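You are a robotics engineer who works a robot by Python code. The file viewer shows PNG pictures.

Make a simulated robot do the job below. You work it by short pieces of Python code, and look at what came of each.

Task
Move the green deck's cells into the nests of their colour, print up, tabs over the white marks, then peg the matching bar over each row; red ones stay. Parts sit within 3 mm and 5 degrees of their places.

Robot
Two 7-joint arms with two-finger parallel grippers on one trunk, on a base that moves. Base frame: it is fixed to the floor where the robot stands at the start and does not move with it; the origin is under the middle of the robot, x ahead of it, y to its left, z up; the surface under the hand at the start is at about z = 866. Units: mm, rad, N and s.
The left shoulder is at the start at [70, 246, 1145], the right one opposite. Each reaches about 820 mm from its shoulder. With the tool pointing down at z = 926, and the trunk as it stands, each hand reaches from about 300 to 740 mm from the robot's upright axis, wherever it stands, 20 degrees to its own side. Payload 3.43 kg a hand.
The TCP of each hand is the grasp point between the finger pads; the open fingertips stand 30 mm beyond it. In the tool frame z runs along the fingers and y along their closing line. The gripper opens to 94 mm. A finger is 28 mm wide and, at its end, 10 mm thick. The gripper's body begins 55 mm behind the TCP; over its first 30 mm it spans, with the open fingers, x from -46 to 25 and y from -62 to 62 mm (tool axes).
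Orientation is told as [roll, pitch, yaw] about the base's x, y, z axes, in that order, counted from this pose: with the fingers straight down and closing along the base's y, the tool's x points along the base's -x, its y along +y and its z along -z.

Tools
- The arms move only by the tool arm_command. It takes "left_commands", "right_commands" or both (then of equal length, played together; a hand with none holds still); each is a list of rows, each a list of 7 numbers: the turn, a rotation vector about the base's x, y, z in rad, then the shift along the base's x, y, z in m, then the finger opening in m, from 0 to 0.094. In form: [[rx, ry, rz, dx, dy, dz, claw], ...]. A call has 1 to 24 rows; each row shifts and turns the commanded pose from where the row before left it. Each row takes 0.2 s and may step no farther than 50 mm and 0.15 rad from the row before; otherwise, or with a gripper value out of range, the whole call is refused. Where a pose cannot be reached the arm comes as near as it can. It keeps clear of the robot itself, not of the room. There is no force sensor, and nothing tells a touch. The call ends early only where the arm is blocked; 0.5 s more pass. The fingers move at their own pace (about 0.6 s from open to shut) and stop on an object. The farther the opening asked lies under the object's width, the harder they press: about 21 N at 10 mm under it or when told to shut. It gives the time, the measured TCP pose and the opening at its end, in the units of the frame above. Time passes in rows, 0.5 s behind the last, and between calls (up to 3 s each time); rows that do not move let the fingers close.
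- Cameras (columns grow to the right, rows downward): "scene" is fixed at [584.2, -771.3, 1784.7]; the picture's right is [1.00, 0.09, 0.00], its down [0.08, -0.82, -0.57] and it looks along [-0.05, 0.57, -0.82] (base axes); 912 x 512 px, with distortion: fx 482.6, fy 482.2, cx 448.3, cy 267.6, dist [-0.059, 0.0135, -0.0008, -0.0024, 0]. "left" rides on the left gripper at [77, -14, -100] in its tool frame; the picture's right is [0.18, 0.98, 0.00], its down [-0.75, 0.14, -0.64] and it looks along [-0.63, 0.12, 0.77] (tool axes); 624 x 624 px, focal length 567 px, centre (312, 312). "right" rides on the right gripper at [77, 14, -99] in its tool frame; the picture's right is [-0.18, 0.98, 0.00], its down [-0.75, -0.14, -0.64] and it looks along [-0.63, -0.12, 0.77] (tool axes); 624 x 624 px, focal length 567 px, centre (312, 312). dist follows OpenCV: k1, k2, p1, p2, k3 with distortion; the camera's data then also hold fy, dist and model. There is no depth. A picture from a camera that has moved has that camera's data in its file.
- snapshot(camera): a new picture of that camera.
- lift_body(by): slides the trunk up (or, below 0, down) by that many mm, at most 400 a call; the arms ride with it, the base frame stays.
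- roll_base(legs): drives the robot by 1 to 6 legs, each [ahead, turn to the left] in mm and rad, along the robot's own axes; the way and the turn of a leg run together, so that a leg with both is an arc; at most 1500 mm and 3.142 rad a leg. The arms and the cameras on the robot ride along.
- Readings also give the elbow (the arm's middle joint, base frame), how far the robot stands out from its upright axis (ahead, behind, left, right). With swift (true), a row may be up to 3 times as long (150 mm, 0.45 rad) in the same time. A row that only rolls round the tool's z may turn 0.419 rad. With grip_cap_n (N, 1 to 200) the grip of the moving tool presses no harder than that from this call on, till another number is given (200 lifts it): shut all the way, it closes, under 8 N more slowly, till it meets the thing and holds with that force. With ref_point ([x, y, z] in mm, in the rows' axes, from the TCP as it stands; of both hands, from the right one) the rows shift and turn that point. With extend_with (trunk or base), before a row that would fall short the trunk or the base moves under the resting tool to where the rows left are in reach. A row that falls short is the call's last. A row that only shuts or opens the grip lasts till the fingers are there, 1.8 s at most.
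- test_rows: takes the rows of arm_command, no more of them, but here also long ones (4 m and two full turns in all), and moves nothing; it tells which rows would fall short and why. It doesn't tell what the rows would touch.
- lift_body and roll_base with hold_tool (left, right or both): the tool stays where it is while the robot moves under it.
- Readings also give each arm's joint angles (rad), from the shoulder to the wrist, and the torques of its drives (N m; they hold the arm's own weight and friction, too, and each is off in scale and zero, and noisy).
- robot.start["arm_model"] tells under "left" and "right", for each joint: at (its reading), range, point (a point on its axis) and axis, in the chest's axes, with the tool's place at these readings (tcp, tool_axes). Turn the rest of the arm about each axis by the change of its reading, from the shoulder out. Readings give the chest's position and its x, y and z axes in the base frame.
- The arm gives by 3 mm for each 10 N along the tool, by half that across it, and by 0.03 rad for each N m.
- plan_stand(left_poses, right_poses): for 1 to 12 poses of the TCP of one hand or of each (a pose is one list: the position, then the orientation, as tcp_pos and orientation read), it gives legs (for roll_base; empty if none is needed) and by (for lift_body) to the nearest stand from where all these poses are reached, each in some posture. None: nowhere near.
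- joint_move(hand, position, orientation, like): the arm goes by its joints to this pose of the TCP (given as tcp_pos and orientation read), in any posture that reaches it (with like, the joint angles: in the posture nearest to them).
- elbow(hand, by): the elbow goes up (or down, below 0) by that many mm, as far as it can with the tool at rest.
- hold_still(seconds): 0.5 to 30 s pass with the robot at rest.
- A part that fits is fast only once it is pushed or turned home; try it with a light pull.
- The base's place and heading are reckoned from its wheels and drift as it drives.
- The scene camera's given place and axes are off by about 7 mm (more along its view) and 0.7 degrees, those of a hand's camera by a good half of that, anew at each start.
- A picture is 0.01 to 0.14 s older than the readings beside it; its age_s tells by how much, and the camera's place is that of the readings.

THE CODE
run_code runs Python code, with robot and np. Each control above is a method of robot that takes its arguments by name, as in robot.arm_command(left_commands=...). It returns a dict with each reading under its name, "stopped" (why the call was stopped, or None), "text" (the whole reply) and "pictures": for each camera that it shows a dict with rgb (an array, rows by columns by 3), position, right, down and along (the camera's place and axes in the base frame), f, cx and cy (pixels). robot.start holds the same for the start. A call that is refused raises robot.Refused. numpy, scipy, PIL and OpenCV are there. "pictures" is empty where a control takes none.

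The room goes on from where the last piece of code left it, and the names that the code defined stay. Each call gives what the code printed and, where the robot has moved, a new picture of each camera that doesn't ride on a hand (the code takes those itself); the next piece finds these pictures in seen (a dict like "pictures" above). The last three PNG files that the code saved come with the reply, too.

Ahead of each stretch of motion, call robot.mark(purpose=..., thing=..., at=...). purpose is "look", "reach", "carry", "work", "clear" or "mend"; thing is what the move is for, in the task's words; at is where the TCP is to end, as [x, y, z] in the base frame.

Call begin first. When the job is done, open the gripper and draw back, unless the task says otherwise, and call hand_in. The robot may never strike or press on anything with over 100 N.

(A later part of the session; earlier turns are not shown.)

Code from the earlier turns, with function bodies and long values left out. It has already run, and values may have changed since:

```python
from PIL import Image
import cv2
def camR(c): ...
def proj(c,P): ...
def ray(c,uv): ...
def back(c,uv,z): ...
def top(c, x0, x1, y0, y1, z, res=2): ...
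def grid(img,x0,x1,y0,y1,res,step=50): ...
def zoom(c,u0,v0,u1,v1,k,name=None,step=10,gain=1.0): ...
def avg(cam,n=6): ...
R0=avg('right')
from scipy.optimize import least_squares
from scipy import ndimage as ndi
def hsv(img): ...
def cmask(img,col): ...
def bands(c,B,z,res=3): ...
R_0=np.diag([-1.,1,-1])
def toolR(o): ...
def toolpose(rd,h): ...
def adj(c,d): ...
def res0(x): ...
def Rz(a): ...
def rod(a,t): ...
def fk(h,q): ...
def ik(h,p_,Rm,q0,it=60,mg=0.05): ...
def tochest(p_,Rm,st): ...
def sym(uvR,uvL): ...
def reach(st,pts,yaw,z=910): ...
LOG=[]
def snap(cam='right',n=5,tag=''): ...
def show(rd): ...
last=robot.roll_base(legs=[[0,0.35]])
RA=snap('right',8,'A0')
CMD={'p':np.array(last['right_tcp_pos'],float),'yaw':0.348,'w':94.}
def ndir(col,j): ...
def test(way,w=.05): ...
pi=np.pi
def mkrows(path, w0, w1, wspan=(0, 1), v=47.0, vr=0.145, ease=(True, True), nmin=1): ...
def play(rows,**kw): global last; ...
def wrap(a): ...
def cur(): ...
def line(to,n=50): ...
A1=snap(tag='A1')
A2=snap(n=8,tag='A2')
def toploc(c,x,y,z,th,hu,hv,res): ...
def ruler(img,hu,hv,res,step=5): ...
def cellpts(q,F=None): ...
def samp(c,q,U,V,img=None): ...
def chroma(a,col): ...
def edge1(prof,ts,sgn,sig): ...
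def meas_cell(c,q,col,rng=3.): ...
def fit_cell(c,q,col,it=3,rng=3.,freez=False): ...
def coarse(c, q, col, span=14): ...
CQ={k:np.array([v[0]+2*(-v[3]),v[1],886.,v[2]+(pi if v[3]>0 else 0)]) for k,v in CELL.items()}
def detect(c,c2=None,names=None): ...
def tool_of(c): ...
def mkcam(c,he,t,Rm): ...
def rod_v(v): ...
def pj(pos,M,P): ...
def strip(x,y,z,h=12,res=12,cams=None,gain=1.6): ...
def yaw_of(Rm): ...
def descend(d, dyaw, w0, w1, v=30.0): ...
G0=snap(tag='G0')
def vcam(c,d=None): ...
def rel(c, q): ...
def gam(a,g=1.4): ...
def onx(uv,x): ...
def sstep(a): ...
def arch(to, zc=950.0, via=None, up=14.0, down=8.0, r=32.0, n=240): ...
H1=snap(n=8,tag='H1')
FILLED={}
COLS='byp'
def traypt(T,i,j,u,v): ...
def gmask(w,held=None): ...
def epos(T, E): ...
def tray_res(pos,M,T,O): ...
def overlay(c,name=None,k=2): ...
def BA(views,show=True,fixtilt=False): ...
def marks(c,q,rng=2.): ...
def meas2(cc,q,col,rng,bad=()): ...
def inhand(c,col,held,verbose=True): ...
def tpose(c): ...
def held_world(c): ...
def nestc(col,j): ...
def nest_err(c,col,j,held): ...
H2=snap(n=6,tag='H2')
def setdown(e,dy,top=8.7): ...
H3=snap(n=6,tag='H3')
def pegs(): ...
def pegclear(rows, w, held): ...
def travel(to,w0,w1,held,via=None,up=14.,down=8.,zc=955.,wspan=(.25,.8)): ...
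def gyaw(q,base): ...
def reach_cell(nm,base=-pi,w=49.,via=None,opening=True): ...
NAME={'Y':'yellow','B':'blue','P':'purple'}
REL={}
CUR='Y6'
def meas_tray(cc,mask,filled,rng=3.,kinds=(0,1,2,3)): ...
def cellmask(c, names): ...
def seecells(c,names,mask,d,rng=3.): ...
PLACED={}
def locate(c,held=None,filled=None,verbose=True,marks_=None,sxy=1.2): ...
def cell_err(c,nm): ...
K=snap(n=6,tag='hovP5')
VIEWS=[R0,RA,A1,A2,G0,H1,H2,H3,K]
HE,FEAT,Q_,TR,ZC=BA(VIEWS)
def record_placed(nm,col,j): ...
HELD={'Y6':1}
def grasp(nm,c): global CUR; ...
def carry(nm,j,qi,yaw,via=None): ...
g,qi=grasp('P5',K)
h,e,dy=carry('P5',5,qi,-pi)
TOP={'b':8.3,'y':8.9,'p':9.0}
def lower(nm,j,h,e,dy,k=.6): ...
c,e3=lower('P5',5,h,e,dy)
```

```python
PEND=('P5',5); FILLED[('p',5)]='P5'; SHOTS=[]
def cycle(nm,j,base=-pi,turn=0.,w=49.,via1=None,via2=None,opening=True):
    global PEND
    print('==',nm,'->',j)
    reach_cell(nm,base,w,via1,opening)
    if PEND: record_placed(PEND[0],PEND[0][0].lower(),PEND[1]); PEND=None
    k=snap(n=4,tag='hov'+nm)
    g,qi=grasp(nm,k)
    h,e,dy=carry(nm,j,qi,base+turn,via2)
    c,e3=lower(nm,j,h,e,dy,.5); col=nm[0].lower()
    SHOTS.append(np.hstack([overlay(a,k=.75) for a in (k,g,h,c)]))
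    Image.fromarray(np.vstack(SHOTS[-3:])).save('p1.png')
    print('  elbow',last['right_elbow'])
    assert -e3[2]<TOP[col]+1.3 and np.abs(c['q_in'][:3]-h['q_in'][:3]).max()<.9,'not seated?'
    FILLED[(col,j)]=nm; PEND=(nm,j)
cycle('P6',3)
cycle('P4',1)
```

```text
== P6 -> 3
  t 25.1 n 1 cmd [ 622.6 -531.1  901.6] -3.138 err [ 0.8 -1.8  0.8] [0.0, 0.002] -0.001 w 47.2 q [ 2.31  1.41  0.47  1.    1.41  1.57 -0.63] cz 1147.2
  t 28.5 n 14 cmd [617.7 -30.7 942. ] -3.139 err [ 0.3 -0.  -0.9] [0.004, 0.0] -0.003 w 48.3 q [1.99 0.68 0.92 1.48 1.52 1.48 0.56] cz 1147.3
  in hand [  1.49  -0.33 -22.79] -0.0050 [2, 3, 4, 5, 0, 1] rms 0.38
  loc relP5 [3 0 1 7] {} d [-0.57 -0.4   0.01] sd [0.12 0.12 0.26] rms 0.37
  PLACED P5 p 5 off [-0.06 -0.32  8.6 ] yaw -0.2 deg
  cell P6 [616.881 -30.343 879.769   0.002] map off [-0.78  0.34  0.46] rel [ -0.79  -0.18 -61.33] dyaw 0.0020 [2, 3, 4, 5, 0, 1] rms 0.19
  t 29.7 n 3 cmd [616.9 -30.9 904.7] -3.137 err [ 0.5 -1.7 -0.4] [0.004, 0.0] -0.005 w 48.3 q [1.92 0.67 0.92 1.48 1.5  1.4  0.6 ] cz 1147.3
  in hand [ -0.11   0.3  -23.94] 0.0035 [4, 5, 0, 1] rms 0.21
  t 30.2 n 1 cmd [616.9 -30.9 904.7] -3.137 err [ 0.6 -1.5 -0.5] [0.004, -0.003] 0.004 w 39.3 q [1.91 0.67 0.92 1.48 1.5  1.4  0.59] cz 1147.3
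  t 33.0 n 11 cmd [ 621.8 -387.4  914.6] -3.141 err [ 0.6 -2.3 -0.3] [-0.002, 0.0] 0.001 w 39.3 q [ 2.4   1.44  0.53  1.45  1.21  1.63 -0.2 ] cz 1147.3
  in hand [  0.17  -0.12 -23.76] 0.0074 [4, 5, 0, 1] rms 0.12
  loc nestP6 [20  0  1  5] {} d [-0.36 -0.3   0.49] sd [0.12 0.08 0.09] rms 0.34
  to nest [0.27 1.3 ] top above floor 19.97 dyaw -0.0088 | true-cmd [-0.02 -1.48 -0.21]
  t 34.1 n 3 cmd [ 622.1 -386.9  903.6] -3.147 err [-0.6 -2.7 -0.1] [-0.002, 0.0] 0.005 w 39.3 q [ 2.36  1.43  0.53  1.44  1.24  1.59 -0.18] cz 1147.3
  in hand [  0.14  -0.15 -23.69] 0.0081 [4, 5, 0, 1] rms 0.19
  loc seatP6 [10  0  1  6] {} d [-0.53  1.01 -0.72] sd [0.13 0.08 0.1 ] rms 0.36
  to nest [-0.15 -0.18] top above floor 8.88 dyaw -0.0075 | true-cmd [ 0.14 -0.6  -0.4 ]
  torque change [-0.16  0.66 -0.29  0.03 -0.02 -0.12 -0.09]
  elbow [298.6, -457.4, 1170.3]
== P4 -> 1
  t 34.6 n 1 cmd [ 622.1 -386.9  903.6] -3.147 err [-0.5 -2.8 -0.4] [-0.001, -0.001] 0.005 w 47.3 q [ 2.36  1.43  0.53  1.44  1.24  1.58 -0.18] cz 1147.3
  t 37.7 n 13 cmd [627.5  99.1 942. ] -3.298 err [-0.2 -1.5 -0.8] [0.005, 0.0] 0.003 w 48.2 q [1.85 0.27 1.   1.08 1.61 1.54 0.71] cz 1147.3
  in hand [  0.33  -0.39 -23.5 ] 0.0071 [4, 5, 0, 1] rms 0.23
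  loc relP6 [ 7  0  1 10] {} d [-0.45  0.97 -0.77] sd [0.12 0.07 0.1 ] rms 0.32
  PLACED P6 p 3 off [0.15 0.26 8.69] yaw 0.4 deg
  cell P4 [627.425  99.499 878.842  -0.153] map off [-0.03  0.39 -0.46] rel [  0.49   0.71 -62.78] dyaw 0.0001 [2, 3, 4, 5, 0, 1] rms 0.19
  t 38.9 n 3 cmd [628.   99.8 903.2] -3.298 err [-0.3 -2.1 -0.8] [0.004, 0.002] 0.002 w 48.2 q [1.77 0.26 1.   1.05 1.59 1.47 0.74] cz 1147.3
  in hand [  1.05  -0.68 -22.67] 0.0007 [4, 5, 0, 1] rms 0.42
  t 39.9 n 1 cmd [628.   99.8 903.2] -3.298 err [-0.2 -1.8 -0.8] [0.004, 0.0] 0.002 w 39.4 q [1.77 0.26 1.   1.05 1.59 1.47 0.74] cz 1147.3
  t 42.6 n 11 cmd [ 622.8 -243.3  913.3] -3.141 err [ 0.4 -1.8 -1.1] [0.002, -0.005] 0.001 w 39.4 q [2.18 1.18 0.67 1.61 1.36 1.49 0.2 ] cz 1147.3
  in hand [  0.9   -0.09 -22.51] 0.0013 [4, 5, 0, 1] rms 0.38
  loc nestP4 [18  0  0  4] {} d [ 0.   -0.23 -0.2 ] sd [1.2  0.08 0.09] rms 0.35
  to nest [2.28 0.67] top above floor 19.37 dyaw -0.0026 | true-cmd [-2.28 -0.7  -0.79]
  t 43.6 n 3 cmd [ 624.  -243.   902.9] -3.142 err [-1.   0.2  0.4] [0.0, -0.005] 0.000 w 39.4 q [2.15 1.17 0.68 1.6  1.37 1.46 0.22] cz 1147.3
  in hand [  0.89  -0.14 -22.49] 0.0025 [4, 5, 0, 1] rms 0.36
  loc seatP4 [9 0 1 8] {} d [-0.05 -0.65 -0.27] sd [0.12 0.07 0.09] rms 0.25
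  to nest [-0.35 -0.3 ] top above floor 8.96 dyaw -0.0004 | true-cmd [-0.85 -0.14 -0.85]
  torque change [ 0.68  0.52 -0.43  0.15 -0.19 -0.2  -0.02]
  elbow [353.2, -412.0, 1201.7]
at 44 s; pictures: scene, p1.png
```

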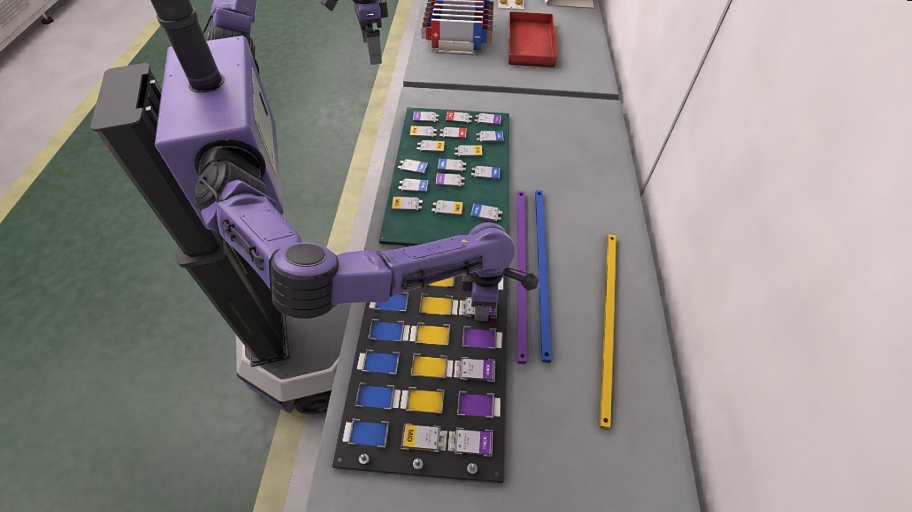

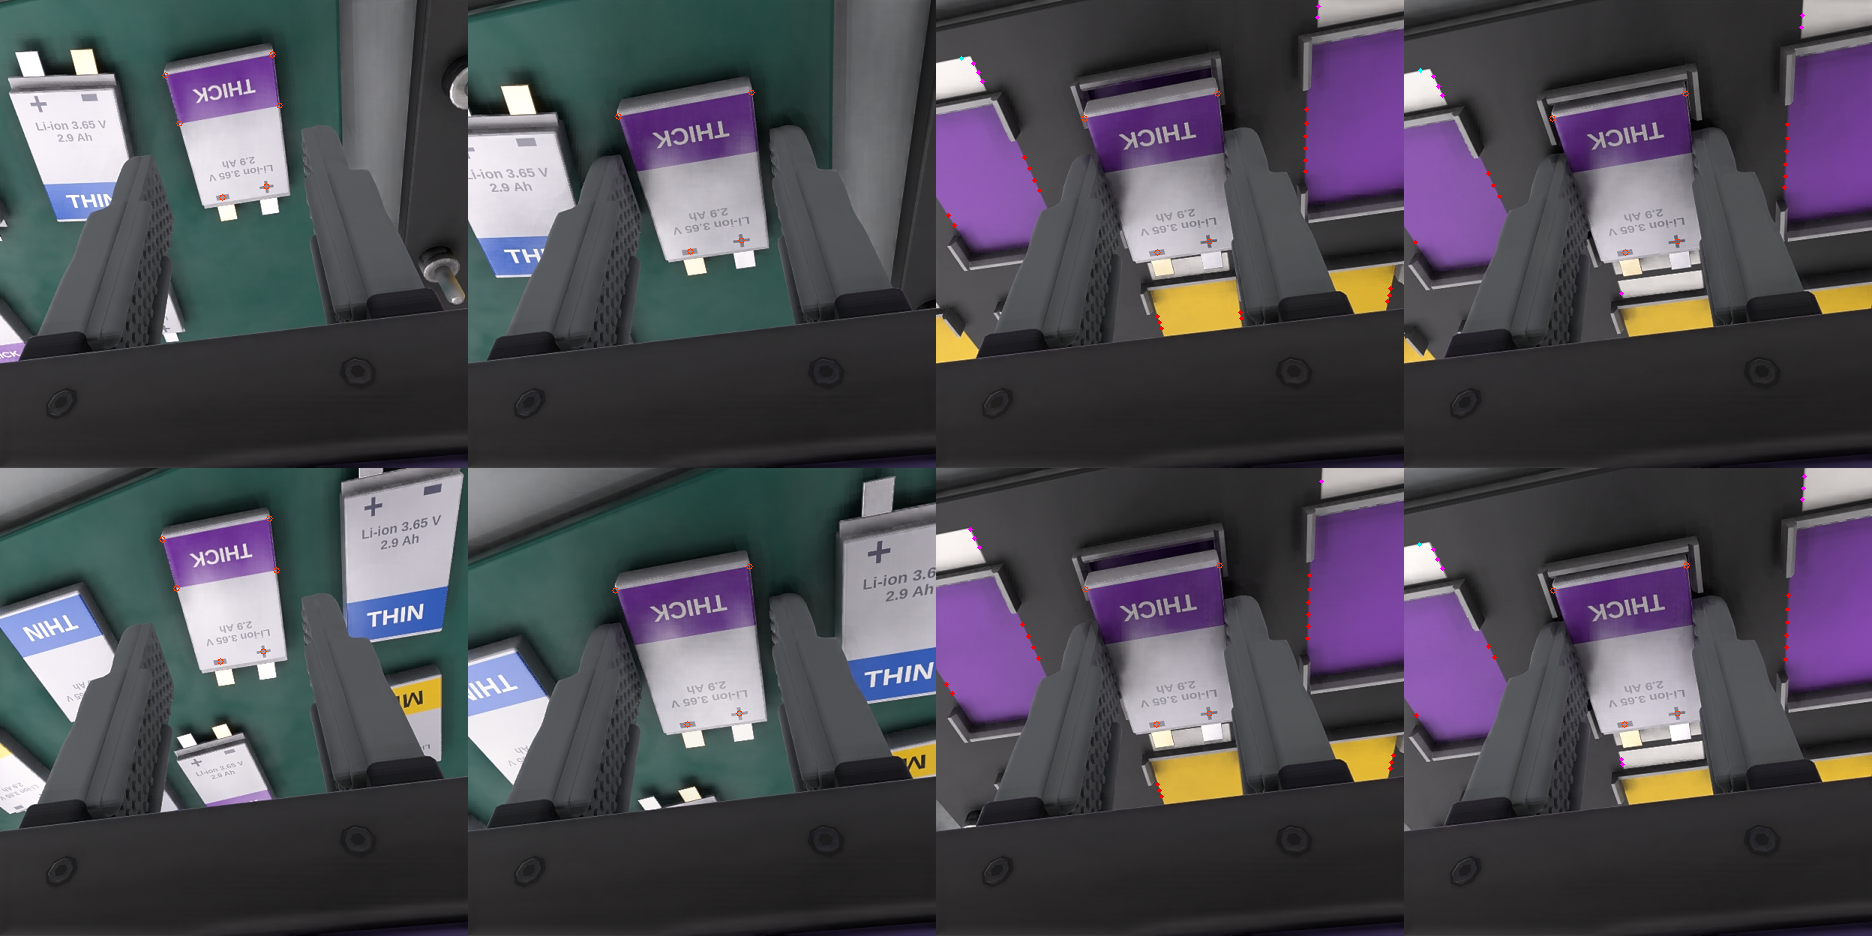

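```python
TR.update(mi=35.75,hp=7.5,ht=4.5,ui=32.6); TK=[k for k in TR]
def epos(T,E):
    # kinds: 0 floor side,1 floor far end,2 mark outer,3 mark side,4 near wall's top inner edge,5 mark inner
    i,j,k,sg,al=E.T
    u=np.select([k==1,k==2,k==4,k==5],[sg*T['hl'],sg*T['mo'],sg*T['ui'],sg*T['mi']],al)
    v=np.where(k==0,sg*T['hw'],np.where(k==3,sg*T['mw'],al))
    isu=(k!=0)&(k!=3); cs,sn=np.cos(T['yaw']),np.sin(T['yaw'])
    n=np.where(isu[:,None],[cs,sn,0],[-sn,cs,0])*(sg*np.where(k==5,-1,1))[:,None]
    P=traypt(T,i,j,u,v); dr=np.where(j%2==0,1,-1)*np.where(i==1,-1,1)
    P[:,2]+=np.where(k==4,np.where(dr==sg,T['ht'],T['hp']),0)
    return P,n
def tray_res(pos,M,T,O):
    P,n=epos(T,O[:,:5]); d=np.c_[(O[:,5:7]-312)/567.2,np.ones(len(O))]@M
    X=pos+d*((P[:,2]-pos[2])/d[:,2])[:,None]
    return ((X-P)*n).sum(1)*O[:,7]*np.where(O[:,2]==4,.5,1)
def meas_tray(cc,mask,filled,rng=3.,kinds=(0,1,2,3)):
    E=[]; kinds=tuple(kinds)+(4,5)
    for i,col in enumerate(COLS):
        for j in range(6):
            ce=traypt(TR,i,j,np.array(0.),np.array(0.)); far=np.sign(ce[0]-cc['position'][0]); d=ndir(col,j); fl=(col,j) in filled
            if not fl:
                E+=[[i,j,0,sg,far*a] for sg in(-1,1) for a in (-10,-5,0,5,10,15)]
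                E+=[[i,j,1,far,a] for a in (-13,-8,-3,3,8,13)]
                if abs(ce[0]-cc['position'][0])>60: E+=[[i,j,4,-far,a] for a in (-13,-7,0,7,13)]
            E+=[[i,j,2,d,a] for a in ((-15,-8,0,8,15) if not fl or d!=far else (0,))]
            if d!=far and not fl and abs(ce[0]-cc['position'][0])>45: E+=[[i,j,5,d,a] for a in (-15,-8,0,8,15)]
            E+=[[i,j,3,sg,d*a] for sg in(-1,1) for a in ((39,42,45) if d!=far else (44.5,))]
    E=np.array([e for e in E if e[2] in kinds],float); P,n=epos(TR,E); img=cc['rgb'].astype(np.float32); out=[]
    ts=np.arange(-rng-.8,rng+.8+1e-6,.1)
    for e,p_,nn in zip(E,P,n):
        if (p_-cc['position'])@cc['along']<30: continue
        t_=np.array([-nn[1],nn[0],0]); tt=ts if e[2]!=2 else ts[np.abs(ts)<2.5]
        G=p_+tt[None,:,None]*nn+np.linspace(-1.,1.,5)[:,None,None]*t_
        uv=proj(cc,G).astype(np.float32)
        if uv.min()<1 or uv.max()>622: continue
        if mask[uv[...,1].astype(int),uv[...,0].astype(int)].any(): continue
        a=cv2.remap(img,uv[...,0],uv[...,1],cv2.INTER_LINEAR).mean(0)
        ppm=np.linalg.norm(uv[2,-1]-uv[2,0])/(tt[-1]-tt[0]); colr=e[2] in (0,1,4)
        f=chroma(a,COLS[int(e[0])]) if colr else a.min(-1)
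        r_=edge1(f,tt,-1,max(2,6/ppm))
        if r_ is None or r_[1]<(16 if colr else 30) or abs(r_[0])>rng: continue
        k=int(np.searchsorted(tt,r_[0])); kk=int(max(6,18/ppm)); ins,outs=a[max(k-kk,0)],a[min(k+kk,len(a)-1)]
        if not colr and (ins.min()<100 or outs.max()>min(125,.7*ins.min())): continue
        if e[2]==0 and outs.max()>110: continue
        out.append(np.r_[e,proj(cc,p_+r_[0]*nn),ppm])
    return np.array(out).reshape(-1,8)
byTag={c['tag']:c for c in LOG if c['cam']=='right'}
fl_at={'H1':[],'H2':[],'H3':[],'nestP5':[('y',5)],'seatP5':[('y',5)],'nestP6':[('y',5),('p',5)],'seatP6':[('y',5),('p',5)],'nestP4':[('y',5),('p',5),('p',3)],'seatP4':[('y',5),('p',5),('p',3)]}
VIEWS=[R0,RA,A1,A2,G0,K,byTag['hovP6'],byTag['hovP4']]+[byTag[t] for t in fl_at]
for c_ in VIEWS:
    for k in list(c_.get('cells',{})):
        if k in ('P5','P6','P4'): c_['cells'][k+'d']=c_['cells'].pop(k)
for k,t in (('P5','hovP5'),('P6','hovP6'),('P4','hovP4')): CQ[k+'d']=byTag[t]['q'].copy()
for it in range(2):
    for c_ in VIEWS[:3]: locate(c_,filled={},verbose=False,marks_=[],sxy=3)
    for t in fl_at: locate(byTag[t],held=1 if t[0]=='H' else -1,filled=fl_at[t],marks_=[],verbose=it==1)
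    HE,FEAT,Q_,TR,ZC=BA(VIEWS,show=it==1); CQ.update(Q_)
for kind in (1,4,5):
    rs={}
    for c_ in VIEWS:
        O=c_.get('tray',np.zeros((0,8)))
        if not len(O): continue
        cc=vcam(c_,c_['d']); r_=tray_res(cc['position'],camR(cc),TR,O)/O[:,7]*np.where(O[:,2]==4,2,1)
        for o_,v in zip(O,r_):
            if o_[2]==kind: rs.setdefault((COLS[int(o_[0])],'tab' if ndir(COLS[int(o_[0])],int(o_[1]))==o_[3] else 'plain'),[]).append(v)
    print(kind,{k:(len(v),round(float(np.mean(v)),2),round(float(np.std(v)),2)) for k,v in rs.items()})
```

```text
cost 87.28057613597929 1154
he [ 1.0673 -0.2365  3.3141 -0.0049  0.0045 -0.0046] [0.3316 0.1506 0.4996 0.0007 0.0009 0.0011]
finger [13.87787523  0.85833717 29.99723172]
F [-25.82 -10.17 -27.63   9.84  10.12 -19.96  10.12  19.86  29.41 -19.92  29.41  19.89]
z [878.96797363 879.52475334 879.61554529] [1.27726434 0.61684886 0.56333851] base [ 1.09289987  0.51166817 -0.00101327]
{'x0': (425.6931, 0.2689), 'y0': (-171.348, 0.2762), 'px': (98.0547, 0.1022), 'py': (72.0734, 0.0649), 'yaw': (0.0014, 0.001), 'z': (870.9896, 0.5167), 'hw': (20.7935, 0.0239), 'hl': (31.738, 0.06), 'mo': (47.2497, 0.0577), 'mw': (18.1174, 0.0252), 'mi': (35.9666, 0.0573), 'hp': (5.9622, 0.151), 'ht': (2.8341, 0.1883), 'ui': (31.9584, 0.0819)}
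  loc H1 [20  8  1  8  7] {} d [ 0.02  0.48 -0.08] sd [0.15 0.09 0.17] rms 0.16
  loc H2 [10  2  4  6  8] {} d [-0.05 -0.3  -0.17] sd [0.07 0.07 0.15] rms 0.16
  loc H3 [4 2 5 5 7] {} d [ 0.31  0.4  -0.08] sd [0.06 0.07 0.15] rms 0.14
  loc nestP5 [7 0 2 3 3 2] {} d [-0.03 -0.57 -0.27] sd [0.19 0.21 0.39] rms 0.14
  loc seatP5 [4 0 1 7 2 2] {} d [ 0.28  0.26 -0.25] sd [0.1  0.12 0.25] rms 0.26
  loc nestP6 [19  0  1  5 12  5] {} d [-0.45 -0.12  0.64] sd [0.06 0.08 0.08] rms 0.18
  loc seatP6 [10  0  1  7 11  9] {} d [-0.56  1.18 -0.59] sd [0.06 0.07 0.08] rms 0.21
  loc nestP4 [17  0  1  5 12  5] {} d [ 1.85 -0.08 -0.02] sd [0.06 0.08 0.08] rms 0.18
  loc seatP4 [ 9  0  1  8 10  9] {} d [-0.04 -0.51 -0.1 ] sd [0.06 0.07 0.07] rms 0.18
cost 85.08822920976948 1166
he [ 1.0915 -0.2381  3.2974 -0.0049  0.0045 -0.0046] [0.33   0.1503 0.499  0.0007 0.0008 0.0011]
finger [13.88143048  0.86527551 29.9972737 ]
F [-25.83 -10.17 -27.64   9.84  10.12 -19.96  10.12  19.86  29.41 -19.92  29.41  19.89]
z [878.99766866 879.54740882 879.64439408] [1.27644209 0.61674527 0.56274231] base [ 1.04424465  0.48977944 -0.00102387]
{'x0': (425.6836, 0.2689), 'y0': (-171.3602, 0.2759), 'px': (98.0744, 0.1008), 'py': (72.0687, 0.0647), 'yaw': (0.0014, 0.001), 'z': (871.0136, 0.5158), 'hw': (20.7888, 0.0238), 'hl': (31.749, 0.0597), 'mo': (47.2629, 0.057), 'mw': (18.1142, 0.0249), 'mi': (35.9797, 0.0566), 'hp': (5.8687, 0.1355), 'ht': (2.6706, 0.1371), 'ui': (31.9128, 0.0744)}
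None [0.05 0.03 0.79] [ 0.0003 -0.0012 -0.0001]
A0 [-0.71  0.64 -0.27] [ 0.001  -0.0001 -0.001 ]
A1 [ 0.11 -0.02 -0.12] [-0.0002  0.0001 -0.0001]
A2 [ 0.61 -0.46 -0.01] [-0.0002 -0.0001 -0.0002]
G0 [-0.26  0.38  0.33] [-0.0002  0.0004 -0.0002]
hovP5 [-0.34 -0.73  0.69] [-0. -0.  0.]
hovP6 [ 0.52 -0.1  -0.35] [-0.     -0.0003  0.    ]
hovP4 [-0.22 -0.09  0.57] [-0.0001  0.0001 -0.0002]
H1 [-0.02  0.49 -0.1 ] [-0.      0.0007  0.0013]
H2 [-0.08 -0.29 -0.18] [ 0.0002 -0.0008 -0.0002]
H3 [ 0.29  0.4  -0.09] [ 0.0003 -0.0006 -0.0001]
nestP5 [-0.06 -0.52 -0.34] [-0.0002 -0.0004  0.001 ]
seatP5 [ 0.28  0.26 -0.24] [-0.     -0.0006  0.0008]
nestP6 [-0.43 -0.11  0.63] [-0.0008  0.0003  0.0007]
seatP6 [-0.55  1.18 -0.59] [-0.0001 -0.0018  0.0005]
nestP4 [ 1.87 -0.1  -0.04] [ 0.0005  0.0019 -0.0011]
seatP4 [-0.01 -0.53 -0.11] [ 0.0006  0.0005 -0.0008]
1 {('b', 'tab'): (30, 0.24, 0.28), ('b', 'plain'): (12, 0.58, 0.09), ('y', 'plain'): (13, 0.21, 0.24), ('y', 'tab'): (14, 0.23, 0.23), ('p', 'tab'): (12, 0.41, 0.1), ('p', 'plain'): (7, 0.3, 0.19)}
4 {('b', 'plain'): (26, -0.22, 0.29), ('b', 'tab'): (7, -0.7, 0.1), ('y', 'tab'): (37, -0.06, 0.21), ('y', 'plain'): (24, -0.15, 0.26), ('p', 'plain'): (8, -0.46, 0.1), ('p', 'tab'): (33, -0.12, 0.21)}
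5 {('b', 'tab'): (7, 0.71, 0.09), ('y', 'tab'): (27, 0.23, 0.26), ('p', 'tab'): (32, 0.07, 0.17)}
at 44 s; pictures: none, as the robot has not moved
```

```python
for nm in PLACED: record_placed(nm,*PLACED[nm])
SHOTS=[]
cycle('P3',0,w=47.)
cycle('Y4',1,w=47.)
cycle('Y5',0,w=47.)
```

```text
in hand [  2.08  -0.05 -22.41] 0.0006 [2, 4, 0, 1] rms 0.27
  loc relY6 [4 0 5 4 7] {} d [-0.03 -0.04 -0.02] sd [0.06 0.09 0.15] rms 0.12
  PLACED Y6 y 5 off [-0.88  0.73  8.66] yaw -0.2 deg
  in hand [  1.32  -0.3  -22.56] -0.0039 [2, 3, 4, 5, 0, 1] rms 0.38
  loc relP5 [3 0 1 7 2 2] {} d [-0.5  -0.17  0.01] sd [0.1  0.11 0.25] rms 0.23
  PLACED P5 p 5 off [-0.1  -0.27  8.47] yaw -0.1 deg
  in hand [  0.17  -0.37 -23.26] 0.0081 [4, 5, 0, 1] rms 0.23
  loc relP6 [ 7  0  1 10 10  9] {} d [-0.48  1.13 -0.67] sd [0.06 0.06 0.08] rms 0.18
  PLACED P6 p 3 off [0.1  0.24 8.64] yaw 0.4 deg
== P3 -> 0
  t 44.2 n 1 cmd [ 624.  -243.   902.9] -3.142 err [-0.8  0.2  0.2] [0.0, -0.003] 0.002 w 47.3 q [2.15 1.17 0.68 1.6  1.37 1.46 0.22] cz 1147.3
  t 47.0 n 11 cmd [517.8 138.3 942. ] -3.128 err [-2.  -1.3 -1.8] [-0.001, -0.003] -0.004 w 47.3 q [1.92 0.3  1.07 1.48 1.54 1.46 0.94] cz 1147.3
  in hand [  1.18  -0.19 -22.6 ] 0.0034 [4, 5, 0, 1] rms 0.37
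  loc relP4 [ 7  0  1 11  9  9] {} d [-0.07 -0.54 -0.2 ] sd [0.06 0.07 0.08] rms 0.17
  PLACED P4 p 1 off [0.1  0.36 8.36] yaw 0.1 deg
  cell P3 [518.281 138.557 879.861   3.154] map off [0.49 0.25 0.22] rel [  2.34   1.33 -60.87] dyaw 0.0040 [2, 3, 4, 5, 0, 1] rms 0.18
  t 48.1 n 3 cmd [520.1 139.6 905.1] -3.124 err [-0.9 -1.  -1.7] [0.0, -0.003] -0.001 w 47.3 q [1.85 0.28 1.05 1.44 1.52 1.4  0.95] cz 1147.3
  in hand [  1.32   1.22 -24.29] -0.0080 [0, 1] rms 0.36
  t 48.6 n 1 cmd [520.1 139.6 905.1] -3.124 err [-0.7 -0.8 -1.2] [0.0, -0.005] -0.001 w 39.1 q [1.85 0.28 1.05 1.44 1.52 1.4  0.95] cz 1147.3
  t 51.2 n 10 cmd [ 623.2 -171.1  915.3] -3.140 err [ 0.2 -2.3 -0.6] [0.005, -0.001] 0.000 w 39.1 q [2.09 1.02 0.77 1.61 1.41 1.45 0.36] cz 1147.3
  in hand [  1.53  -0.04 -24.69] -0.0056 [0, 1] rms 0.16
  loc nestP3 [6 0 5 3 7 2] {'P4': 2} d [-0.45  0.29  0.25] sd [0.18 0.18 0.21] rms 0.20
  to nest [-0.12  1.05] top above floor 18.95 dyaw 0.0029 | true-cmd [ 0.29 -0.95 -0.65]
  t 52.2 n 3 cmd [ 623.2 -170.5  905.4] -3.138 err [ 0.  -2.3 -0.5] [0.005, -0.001] -0.002 w 39.1 q [2.06 1.02 0.77 1.61 1.41 1.43 0.38] cz 1147.3
  in hand [  1.51   0.03 -24.64] -0.0040 [0, 1] rms 0.14
  loc seatP3 [0 0 4 0 7 2] {} d [-1.07 -0.    0.28] sd [0.71 1.2  0.64] rms 0.21
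  to nest [0.74 1.17] top above floor 9.38 dyaw 0.0038 | true-cmd [-0.57 -1.58 -0.33]
  torque change [ 0.13 -0.53 -0.02 -0.62  0.09  0.08 -0.08]
Traceback (most recent call last):
  File "code33", line 4, in <module>
    cycle('P3',0,w=47.)
    ~~~~~^^^^^^^^^^^^^^
  File "code31", line 12, in cycle
    SHOTS.append(np.hstack([overlay(a,k=.75) for a in (k,g,h,c)]))
                            ~~~~~~~^^^^^^^^^
  File "code22", line 78, in overlay
    for o in c.get('tray',[]): cv2.circle(a,tuple(np.round((o[5:7]+.5)*k-.5).astype(int)),2,[(255,0,0),(0,255,0),(0,255,255),(255,0,255)][int(o[2])],-1)
                                                                                            ~~~~~~~~~~~~~~~~~~~~~~~~~~~~~~~~~~~~~~~~~~~~~^^^^^^^^^^^
IndexError: list index out of range
at 52 s; pictures: scene
```

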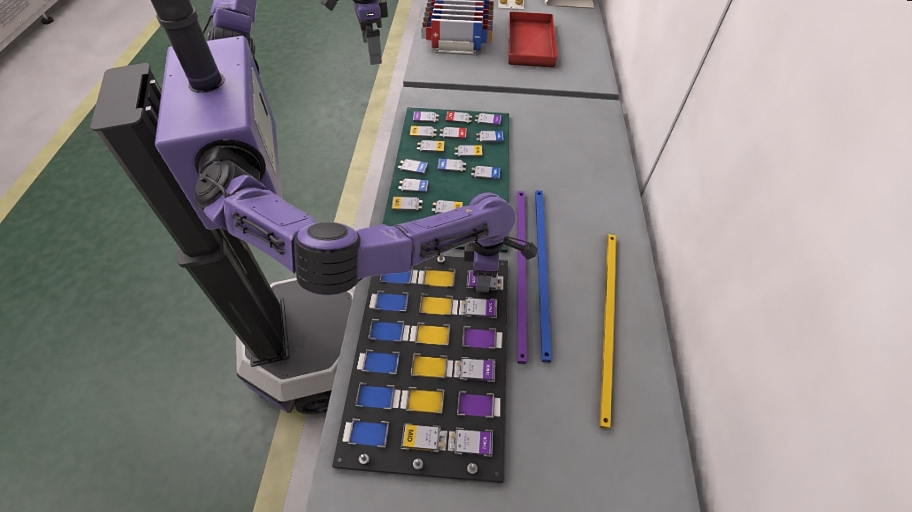

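```python
def overlay(c,name=None,k=2):
    a=cv2.resize(c['rgb'],None,fx=k,fy=k,interpolation=cv2.INTER_CUBIC).copy()
    for o in c.get('tray',[]): cv2.circle(a,tuple(np.round((o[5:7]+.5)*k-.5).astype(int)),2,[(255,0,0),(0,255,0),(0,255,255),(255,0,255),(255,128,0),(0,128,255)][int(o[2])],-1)
    for m in list(c.get('cells',{}).values())+list(c.get('lm',{}).values())+[c.get('inhand',{})]:
        for uv in m.values(): cv2.circle(a,tuple(np.round((uv+.5)*k-.5).astype(int)),3,(255,60,0),1)
    if name: Image.fromarray(a).save(name)
    return a
byTag={c['tag']:c for c in LOG if c['cam']=='right'}
Image.fromarray(np.hstack([overlay(byTag[t],k=1.5) for t in ('hovP3','preP3')])).save('p1.png')
Image.fromarray(np.hstack([overlay(byTag[t],k=1.5) for t in ('nestP3','seatP3')])).save('p2.png')
```

```text
at 52 s; pictures: p1.png, p2.png
```

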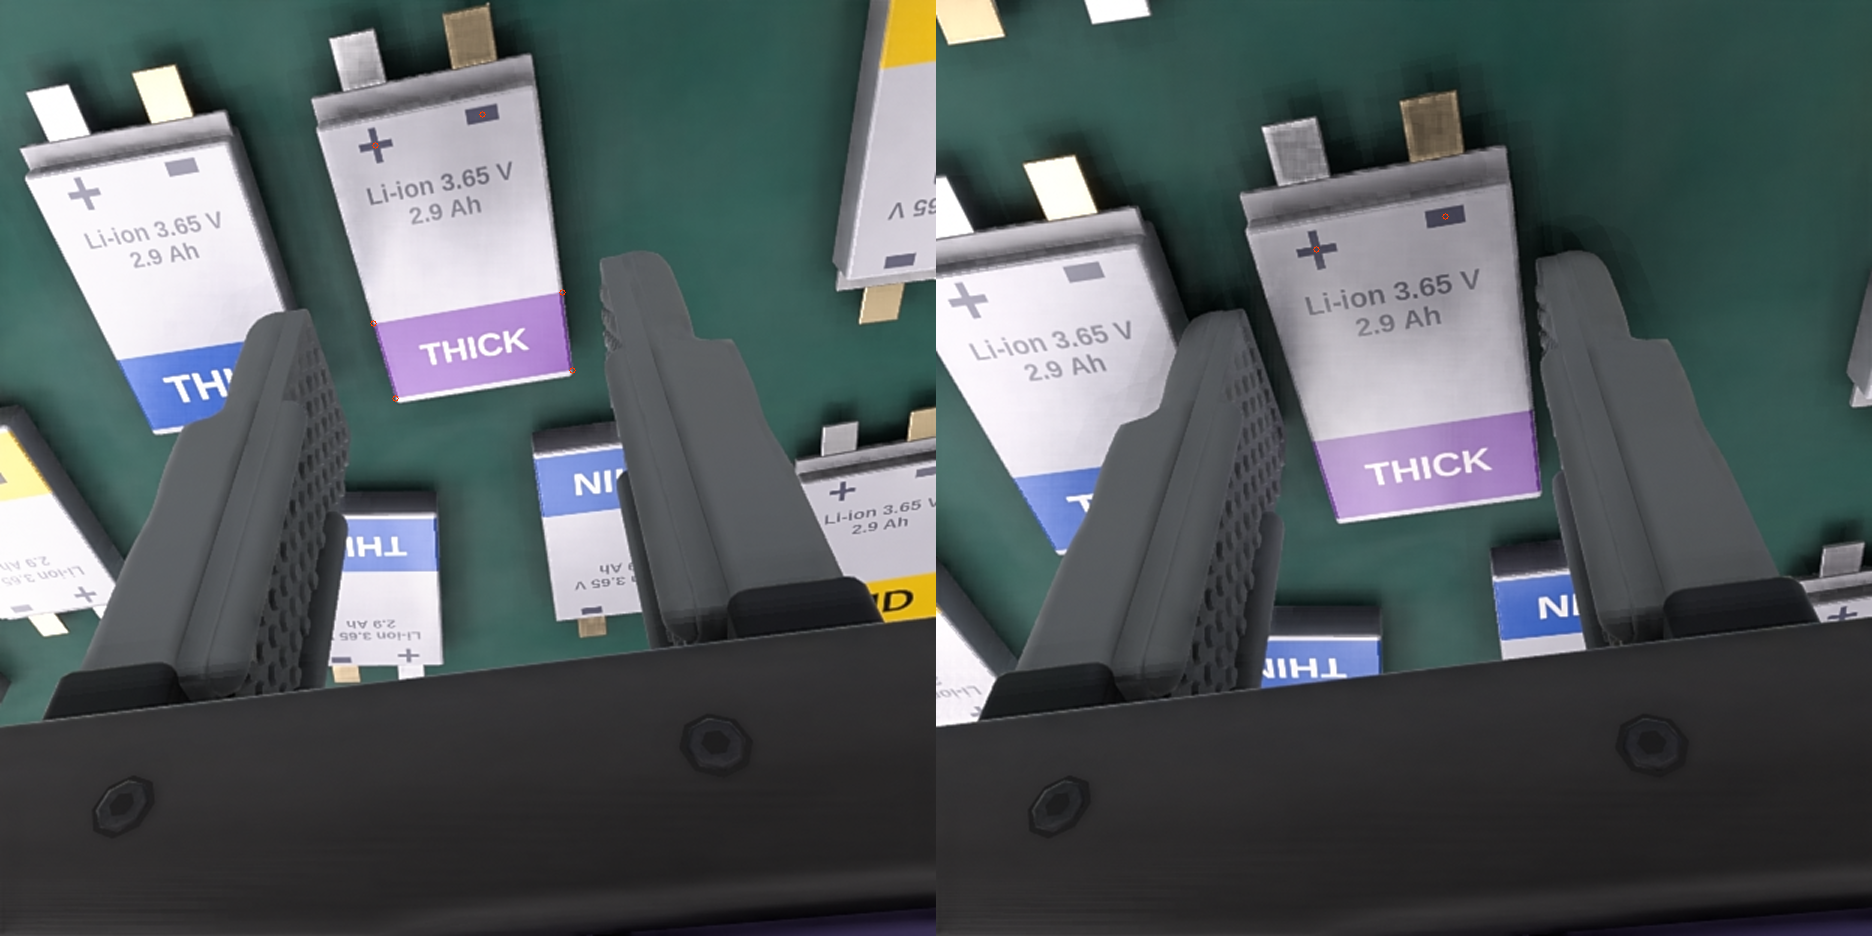

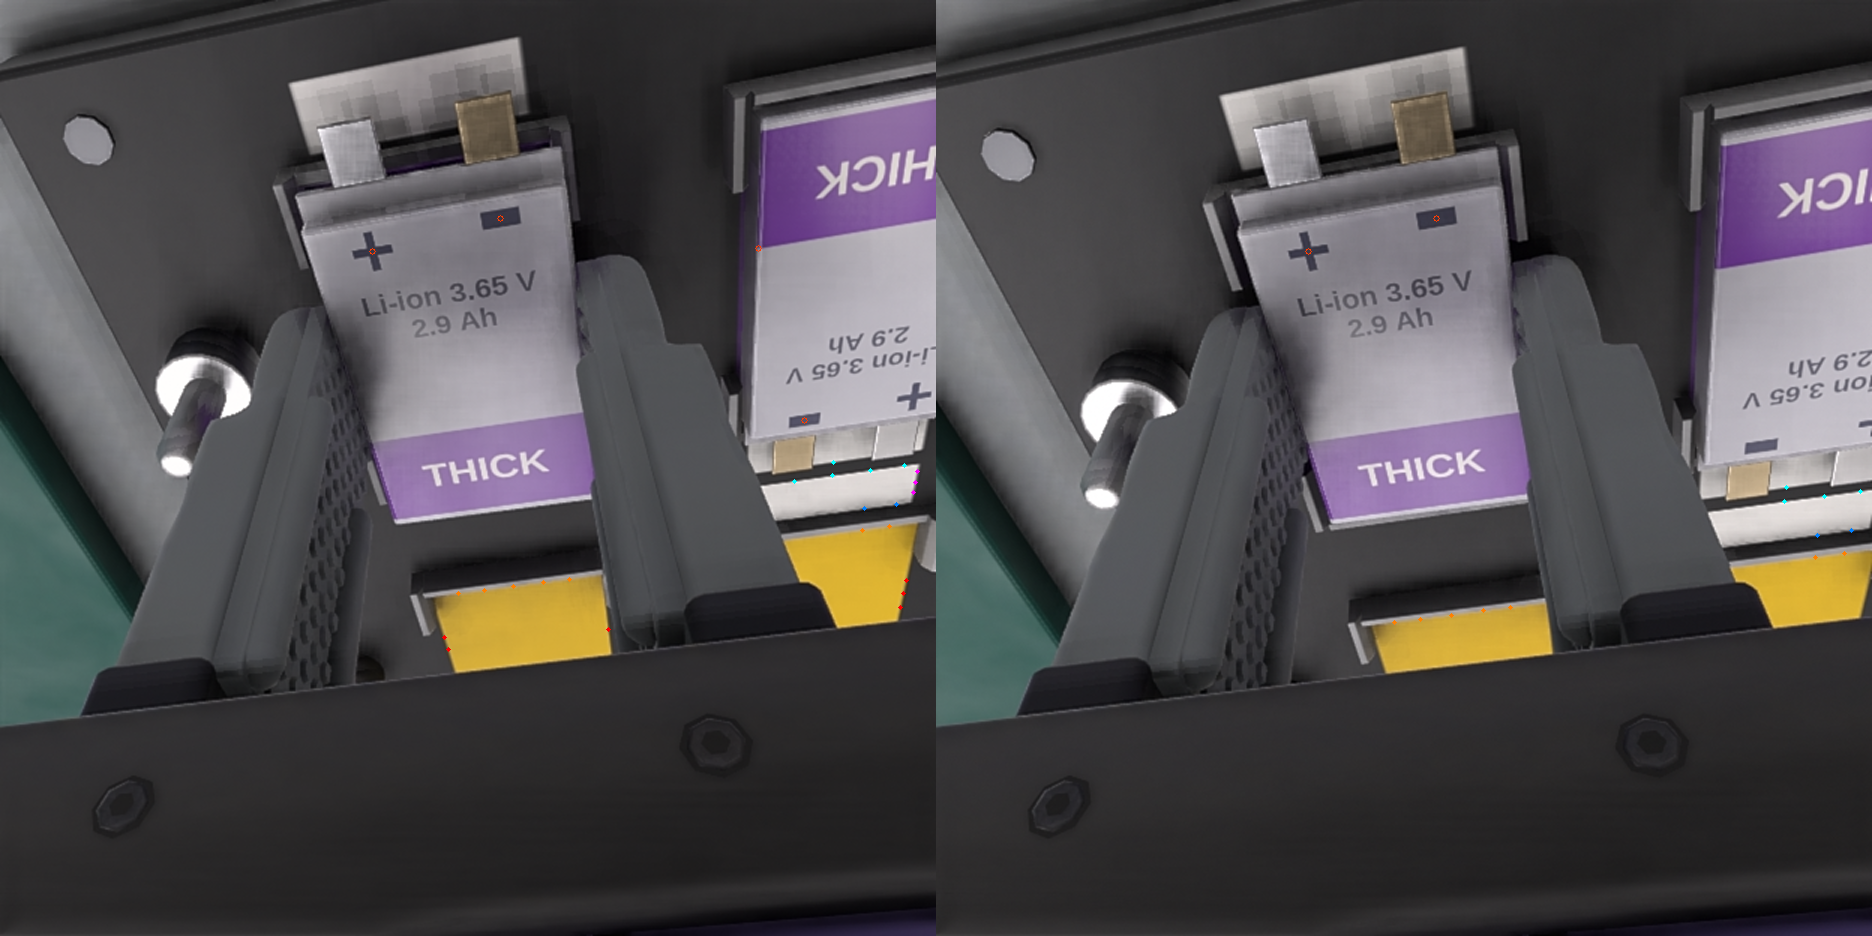

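```python
def bandlines(cc,q,col,rng):
    img=cc['rgb'].astype(np.float32); ts=np.arange(-rng,rng+1e-6,.1); out=[]
    for pos,sg in ((FEAT[2,0],1),(FEAT[4,0],-1)):
        for o in np.linspace(-14,14,5):
            T,O=np.meshgrid(pos+ts,o+np.linspace(-1.5,1.5,7)); a=samp(cc,q,T,O,img)
            e=edge1(chroma(a,col).mean(0),ts,sg,2.5)
            if e and e[1]>12: out.append([pos,*proj(cc,cellpts(q,np.array([[pos+e[0],o]])))[0]])
    return np.array(out).reshape(-1,3)
def inhand(c,col,held,verbose=True):
    cc=mkcam(c,HE,np.zeros(3),R_0); q=np.array([0,0,-24.,0 if held>0 else pi])
    bad=(3,5) if held>0 else ()
    for k in range(3):
        rng=4. if k==0 else 2.
        m=meas2(cc,q,col,rng,bad); Ls=bandlines(cc,q,col,rng)
        if len(m)<2 and k>0: print('inhand: too few',m.keys()); return None
        ids=list(m); uv=np.array([m[i] for i in ids]).reshape(-1,2)
        def f(x):
            r_=[(proj(cc,cellpts(x)[ids])-uv).ravel()/.4] if ids else []
            if len(Ls): r_.append(((back(cc,Ls[:,1:],x[2])[:,:2]-x[:2])@[np.cos(x[3]),np.sin(x[3])]-Ls[:,0])/.2)
            return np.concatenate(r_+[[(x[2]+24)/1.5,x[1]/1.5,((x[3]+pi/2)%pi-pi/2)/.03]])
        o=least_squares(f,q,loss='soft_l1'); q=o.x
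    c['inhand']=m; c['q_in']=q
    if verbose: print('  in hand',np.round(q[:3],2),'%.4f'%((q[3]+pi/2)%pi-pi/2),ids,len(Ls),'rms %.2f'%np.sqrt(np.mean(o.fun**2)))
    return q
def gmask(w,held=None,off=0.):
    m=np.zeros((624,624),np.uint8); TCc=mkcam(A2,HE,np.zeros(3),np.eye(3))
    def box(xs,ys,zs):
        P=np.array([[x,y,z] for x in xs for y in ys for z in zs],float)
        cv2.fillConvexPoly(m,cv2.convexHull(np.round(proj(TCc,P)).astype(np.int32)),1)
    for sg in (-1,1):
        box((-14.5,14.5),(sg*(w/2-.5),sg*(w/2+11.3)),(-55,31)); box((-14.5,14.5),(sg*(w/2-.5),sg*(w/2+15.5)),(-55,4))
        box((-18,18),(sg*(w/2),sg*(w/2+18)),(-55,-37))
    cv2.fillConvexPoly(m,np.array([[0,481],[624,410],[624,624],[0,624]],np.int32),1)
    if held is not None:
        box((-31.5*held-off,31.5*held-off),(-20.5,20.5),(22.5,33)); box((30*held-off,35.5*held-off),(-20.5,20.5),(26,29))
        for sg in (-1,1): box((30*held-off,44.5*held-off),(sg*5.5,sg*14.3),(26,29))
    return cv2.dilate(m,np.ones((3,3),np.uint8))
def meas_tray(cc,mask,filled,rng=3.,kinds=(0,1,2,3)):
    E=[]; kinds=tuple(kinds)+(4,5)
    for i,col in enumerate(COLS):
        for j in range(6):
            ce=traypt(TR,i,j,np.array(0.),np.array(0.)); far=np.sign(ce[0]-cc['position'][0]); d=ndir(col,j); fl=(col,j) in filled
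            if not fl:
                E+=[[i,j,0,sg,far*a] for sg in(-1,1) for a in (-10,-5,0,5,10,15)]
                E+=[[i,j,1,far,a] for a in (-13,-8,-3,3,8,13)]
                if abs(ce[0]-cc['position'][0])>60 and np.hypot(*(ce[:2]-cc['T'][0][:2]))>20: E+=[[i,j,4,-far,a] for a in (-13,-7,0,7,13)]
            E+=[[i,j,2,d,a] for a in ((-15,-8,0,8,15) if not fl or d!=far else (0,))]
            if d!=far and not fl and abs(ce[0]-cc['position'][0])>45: E+=[[i,j,5,d,a] for a in (-15,-8,0,8,15)]
            E+=[[i,j,3,sg,d*a] for sg in(-1,1) for a in ((39,42,45) if d!=far else (44.5,))]
    E=np.array([e for e in E if e[2] in kinds],float); P,n=epos(TR,E); img=cc['rgb'].astype(np.float32); out=[]
    ts=np.arange(-rng-.8,rng+.8+1e-6,.1)
    for e,p_,nn in zip(E,P,n):
        if (p_-cc['position'])@cc['along']<30: continue
        t_=np.array([-nn[1],nn[0],0]); tt=ts if e[2]!=2 else ts[np.abs(ts)<2.5]
        G=p_+tt[None,:,None]*nn+np.linspace(-1.,1.,5)[:,None,None]*t_
        uv=proj(cc,G).astype(np.float32); ui=np.clip(np.round(uv).astype(int),0,623)
        good=~(((uv<1)|(uv>622)).any(-1)|(mask[ui[...,1],ui[...,0]]>0)).any(0); mid=len(tt)//2
        if not good[mid-7:mid+8].all(): continue
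        lab,_=ndi.label(good); sel=lab==lab[mid]; tt=tt[sel]; uv=np.ascontiguousarray(uv[:,sel])
        a=cv2.remap(img,uv[...,0],uv[...,1],cv2.INTER_LINEAR).mean(0)
        ppm=np.linalg.norm(uv[2,-1]-uv[2,0])/(tt[-1]-tt[0]); colr=e[2] in (0,1,4)
        f=chroma(a,COLS[int(e[0])]) if colr else a.min(-1)
        r_=edge1(f,tt,-1,max(2,6/ppm))
        if r_ is None or r_[1]<(16 if colr else 28) or abs(r_[0])>rng or r_[0]<tt[0]+.5 or r_[0]>tt[-1]-.5: continue
        k=int(np.searchsorted(tt,r_[0])); kk=int(max(6,18/ppm)); ins,outs=a[max(k-kk,0)],a[min(k+kk,len(a)-1)]
        if not colr and (ins.min()<95 or outs.max()>min(125,.72*ins.min())): continue
        if e[2]==0 and outs.max()>110: continue
        out.append(np.r_[e,proj(cc,p_+r_[0]*nn),ppm])
    return np.array(out).reshape(-1,8)
def locate(c,held=None,filled=None,verbose=True,marks_=None,sxy=1.2):
    filled=FILLED if filled is None else filled
    if 'T' not in c: c['T']=tool_of(c)
    mask=gmask(c['rd']['right_gripper_width'],held,c['q_in'][0] if 'q_in' in c else 0.); d=c.get('d0',np.zeros(6)).copy()
    names=list(PLACED) if marks_ is None else marks_
    for it,(rng,kinds) in enumerate(((3,(0,1,2,3)),(1.6,(0,1,2,3)),(1.,(0,1,2,3)))):
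        O=meas_tray(vcam(c,d),mask,filled,rng,kinds); C=seecells(c,names,mask,d,max(rng,2))
        def f(x):
            cc=vcam(c,x); r_=[tray_res(cc['position'],camR(cc),TR,O)/.5]
            for k,m in C.items():
                ids=list(m); r_.append((proj(cc,cellpts(CQ[k])[ids])-np.array([m[i] for i in ids])).ravel()/1.)
            return np.concatenate(r_+[x[:3]/[sxy,sxy,.7],x[3:5]/.0013,[x[5]/.002]])
        o=least_squares(f,d,loss='soft_l1',x_scale=[1,1,1,.003,.003,.003]); d=o.x
    c['tray']=O; c['d']=d; c['lm']=C; sd=np.sqrt(np.diag(np.linalg.inv(o.jac.T@o.jac))); c['sd']=sd
    if verbose: print('  loc',c.get('tag'),np.bincount(O[:,2].astype(int),minlength=6),{k:len(m) for k,m in C.items()},'d',np.round(d[:3],2),'sd',np.round(sd[:3],2),'rms %.2f'%(np.sqrt(np.mean(o.fun[:-6]**2))*.5 if len(o.fun)>6 else 0))
    return d
for t in ('nestP3','seatP3'):
    c=byTag[t]; inhand(c,'p',1); locate(c,held=1); print(np.round(held_world(c)[0]-nestc('p',0),2))
c=byTag['seatP3']
assert (held_world(c)[0]-nestc('p',0))[2]<10.2
FILLED[('p',0)]='P3'; PEND=('P3',0)
cycle('Y4',1,w=47.)
cycle('Y5',0,w=47.)
```

```text
in hand [  1.57  -0.07 -24.81] -0.0063 [0, 1] 10 rms 0.26
  loc nestP3 [ 9  0 10 10  7  2] {'P4': 2} d [-0.33 -0.1   0.23] sd [0.06 0.08 0.15] rms 0.29
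[ 0.2  -1.38 18.81]
  in hand [  1.58  -0.03 -24.83] -0.0054 [0, 1] 10 rms 0.24
  loc seatP3 [ 3  0 10  6  7  3] {} d [-0.74  0.52  0.72] sd [0.07 0.09 0.19] rms 0.26
[-0.45 -0.57  9.63]
== Y4 -> 1
  t 52.8 n 1 cmd [ 623.2 -170.5  905.4] -3.138 err [ 0.4 -2.3 -0.6] [0.005, -0.001] -0.004 w 47.3 q [2.06 1.02 0.77 1.6  1.42 1.43 0.38] cz 1147.3
  t 55.2 n 9 cmd [416.4  44.4 942. ] -3.086 err [ 1.3 -2.  -0.6] [0.003, 0.0] 0.001 w 47.3 q [2.06 0.63 1.03 2.09 1.41 1.4  1.2 ] cz 1147.3
  in hand [  1.43   0.05 -25.4 ] 0.0019 [0, 1] 10 rms 0.32
  loc relP3 [2 0 9 6 6 1] {} d [-0.75  0.5   0.7 ] sd [0.07 0.09 0.2 ] rms 0.26
  PLACED P3 p 0 off [ 0.06 -0.6   8.9 ] yaw 0.0 deg
  cell Y4 [417.061  43.46  879.54    3.197] map off [ 0.65 -0.9   0.  ] rel [ -0.59   0.47 -61.85] dyaw 0.0005 [2, 3, 4, 5, 0, 1] rms 0.20
  t 56.3 n 3 cmd [415.8  44.8 904.1] -3.085 err [ 0.9 -1.1 -1.4] [0.001, 0.0] 0.000 w 47.3 q [1.98 0.6  0.99 2.08 1.35 1.33 1.26] cz 1147.3
  in hand [ -0.21   1.49 -23.45] 0.0006 [2, 4, 0, 1] 10 rms 0.40
  t 56.8 n 1 cmd [415.8  44.8 904.1] -3.085 err [ 0.9 -1.  -1.5] [0.001, 0.0] 0.000 w 39.4 q [1.98 0.6  0.99 2.08 1.35 1.33 1.26] cz 1147.3
  t 59.4 n 10 cmd [ 523.6 -243.3  914.5] -3.140 err [ 1.  -0.8 -2.5] [0.0, -0.003] 0.006 w 39.4 q [2.51 1.56 0.49 2.04 0.99 1.74 0.29] cz 1147.3
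  in hand [ -0.38   0.07 -23.43] 0.0004 [2, 4, 0, 1] 10 rms 0.39
  loc nestY4 [22  9 18 11 12  3] {} d [0.02 0.59 0.21] sd [0.08 0.05 0.08] rms 0.49
  to nest [-1.18 -0.4 ] top above floor 18.35 dyaw -0.0065 | true-cmd [ 1.06  0.47 -1.67]
  t 60.3 n 3 cmd [ 523.  -243.5  905. ] -3.145 err [ 0.1 -1.9 -1.3] [-0.001, -0.005] 0.002 w 39.4 q [2.5  1.55 0.48 2.04 1.   1.7  0.31] cz 1147.3
  in hand [ -0.39   0.03 -23.41] -0.0006 [2, 4, 0, 1] 10 rms 0.43
  loc seatY4 [13  8 17  8 11  3] {} d [-0.06 -1.49 -0.31] sd [0.08 0.04 0.08] rms 0.60
  to nest [-0.55 -0.  ] top above floor 9.40 dyaw 0.0034 | true-cmd [ 1.06  0.21 -1.19]
  torque change [-0.09  0.27 -0.09  0.16  0.01  0.01  0.02]
  elbow [282.3, -468.4, 1146.1]
== Y5 -> 0
  t 60.8 n 1 cmd [ 523.  -243.5  905. ] -3.145 err [ 0.1 -1.9 -1.5] [-0.001, -0.003] 0.002 w 47.3 q [2.5  1.55 0.48 2.04 1.   1.7  0.31] cz 1147.3
  t 63.1 n 9 cmd [530.5  40.4 942. ] -3.175 err [-0.4 -3.  -1.5] [0.005, -0.005] 0.005 w 47.3 q [2.03 0.58 0.96 1.72 1.52 1.42 0.92] cz 1147.3
  in hand [  0.03  -0.01 -23.92] -0.0010 [2, 4, 0, 1] 10 rms 0.30
  loc relY4 [10  6 14  7 10  2] {} d [-0.06 -1.51 -0.27] sd [0.08 0.05 0.08] rms 0.65
  PLACED Y4 y 1 off [0.15 0.04 8.61] yaw -0.2 deg
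  cell Y5 [530.839  41.218 878.488  -0.032] map off [ 0.38  0.78 -1.06] rel [  0.63   0.88 -61.22] dyaw -0.0017 [2, 3, 4, 5, 0, 1] rms 0.29
  t 64.2 n 3 cmd [531.1  41.3 904.8] -3.177 err [-0.4 -2.7  0. ] [0.005, -0.004] 0.005 w 47.3 q [1.96 0.56 0.94 1.7  1.49 1.34 0.97] cz 1147.3
  in hand [  0.39  -0.13 -24.72] 0.0002 [2, 3, 4, 5, 0] 10 rms 0.41
  t 65.2 n 1 cmd [531.1  41.3 904.8] -3.177 err [-0.4 -2.7 -0.2] [0.003, -0.003] 0.006 w 39.1 q [1.96 0.56 0.94 1.7  1.49 1.34 0.97] cz 1147.3
  t 67.4 n 8 cmd [ 524.1 -171.2  915.7] -3.140 err [ 1.4 -1.2  1.2] [0.005, 0.001] 0.000 w 39.1 q [2.34 1.24 0.59 2.04 1.23 1.5  0.58] cz 1147.3
  in hand [  0.21  -0.12 -24.61] 0.0002 [2, 3, 4, 5, 0, 1] 10 rms 0.51
  loc nestY5 [10  0  0  4  7  1] {'Y4': 3} d [-0.12  0.64 -0.45] sd [0.17 0.09 0.21] rms 0.17
  to nest [-1.13 -0.1 ] top above floor 20.87 dyaw -0.0016 | true-cmd [0.9  0.09 0.75]
  t 68.3 n 3 cmd [ 523.5 -171.3  903.8] -3.141 err [ 0.4 -1.2  1.3] [0.005, 0.0] 0.001 w 39.1 q [2.31 1.24 0.59 2.04 1.23 1.46 0.6 ] cz 1147.4
  in hand [  0.17  -0.13 -24.54] 0.0004 [2, 3, 4, 5, 0, 1] 10 rms 0.57
  loc seatY5 [ 2  0  2 10  7  5] {'Y4': 2} d [-0.7   0.2  -0.26] sd [0.21 0.08 0.21] rms 0.23
  to nest [0.19 0.07] top above floor 8.68 dyaw -0.0018 | true-cmd [ 0.23 -0.03  0.47]
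  torque change [-0.63 -0.68 -0.33 -0.24  0.21 -0.08 -0.05]
  elbow [334.1, -426.2, 1202.0]
at 68 s; pictures: scene, p1.png
```

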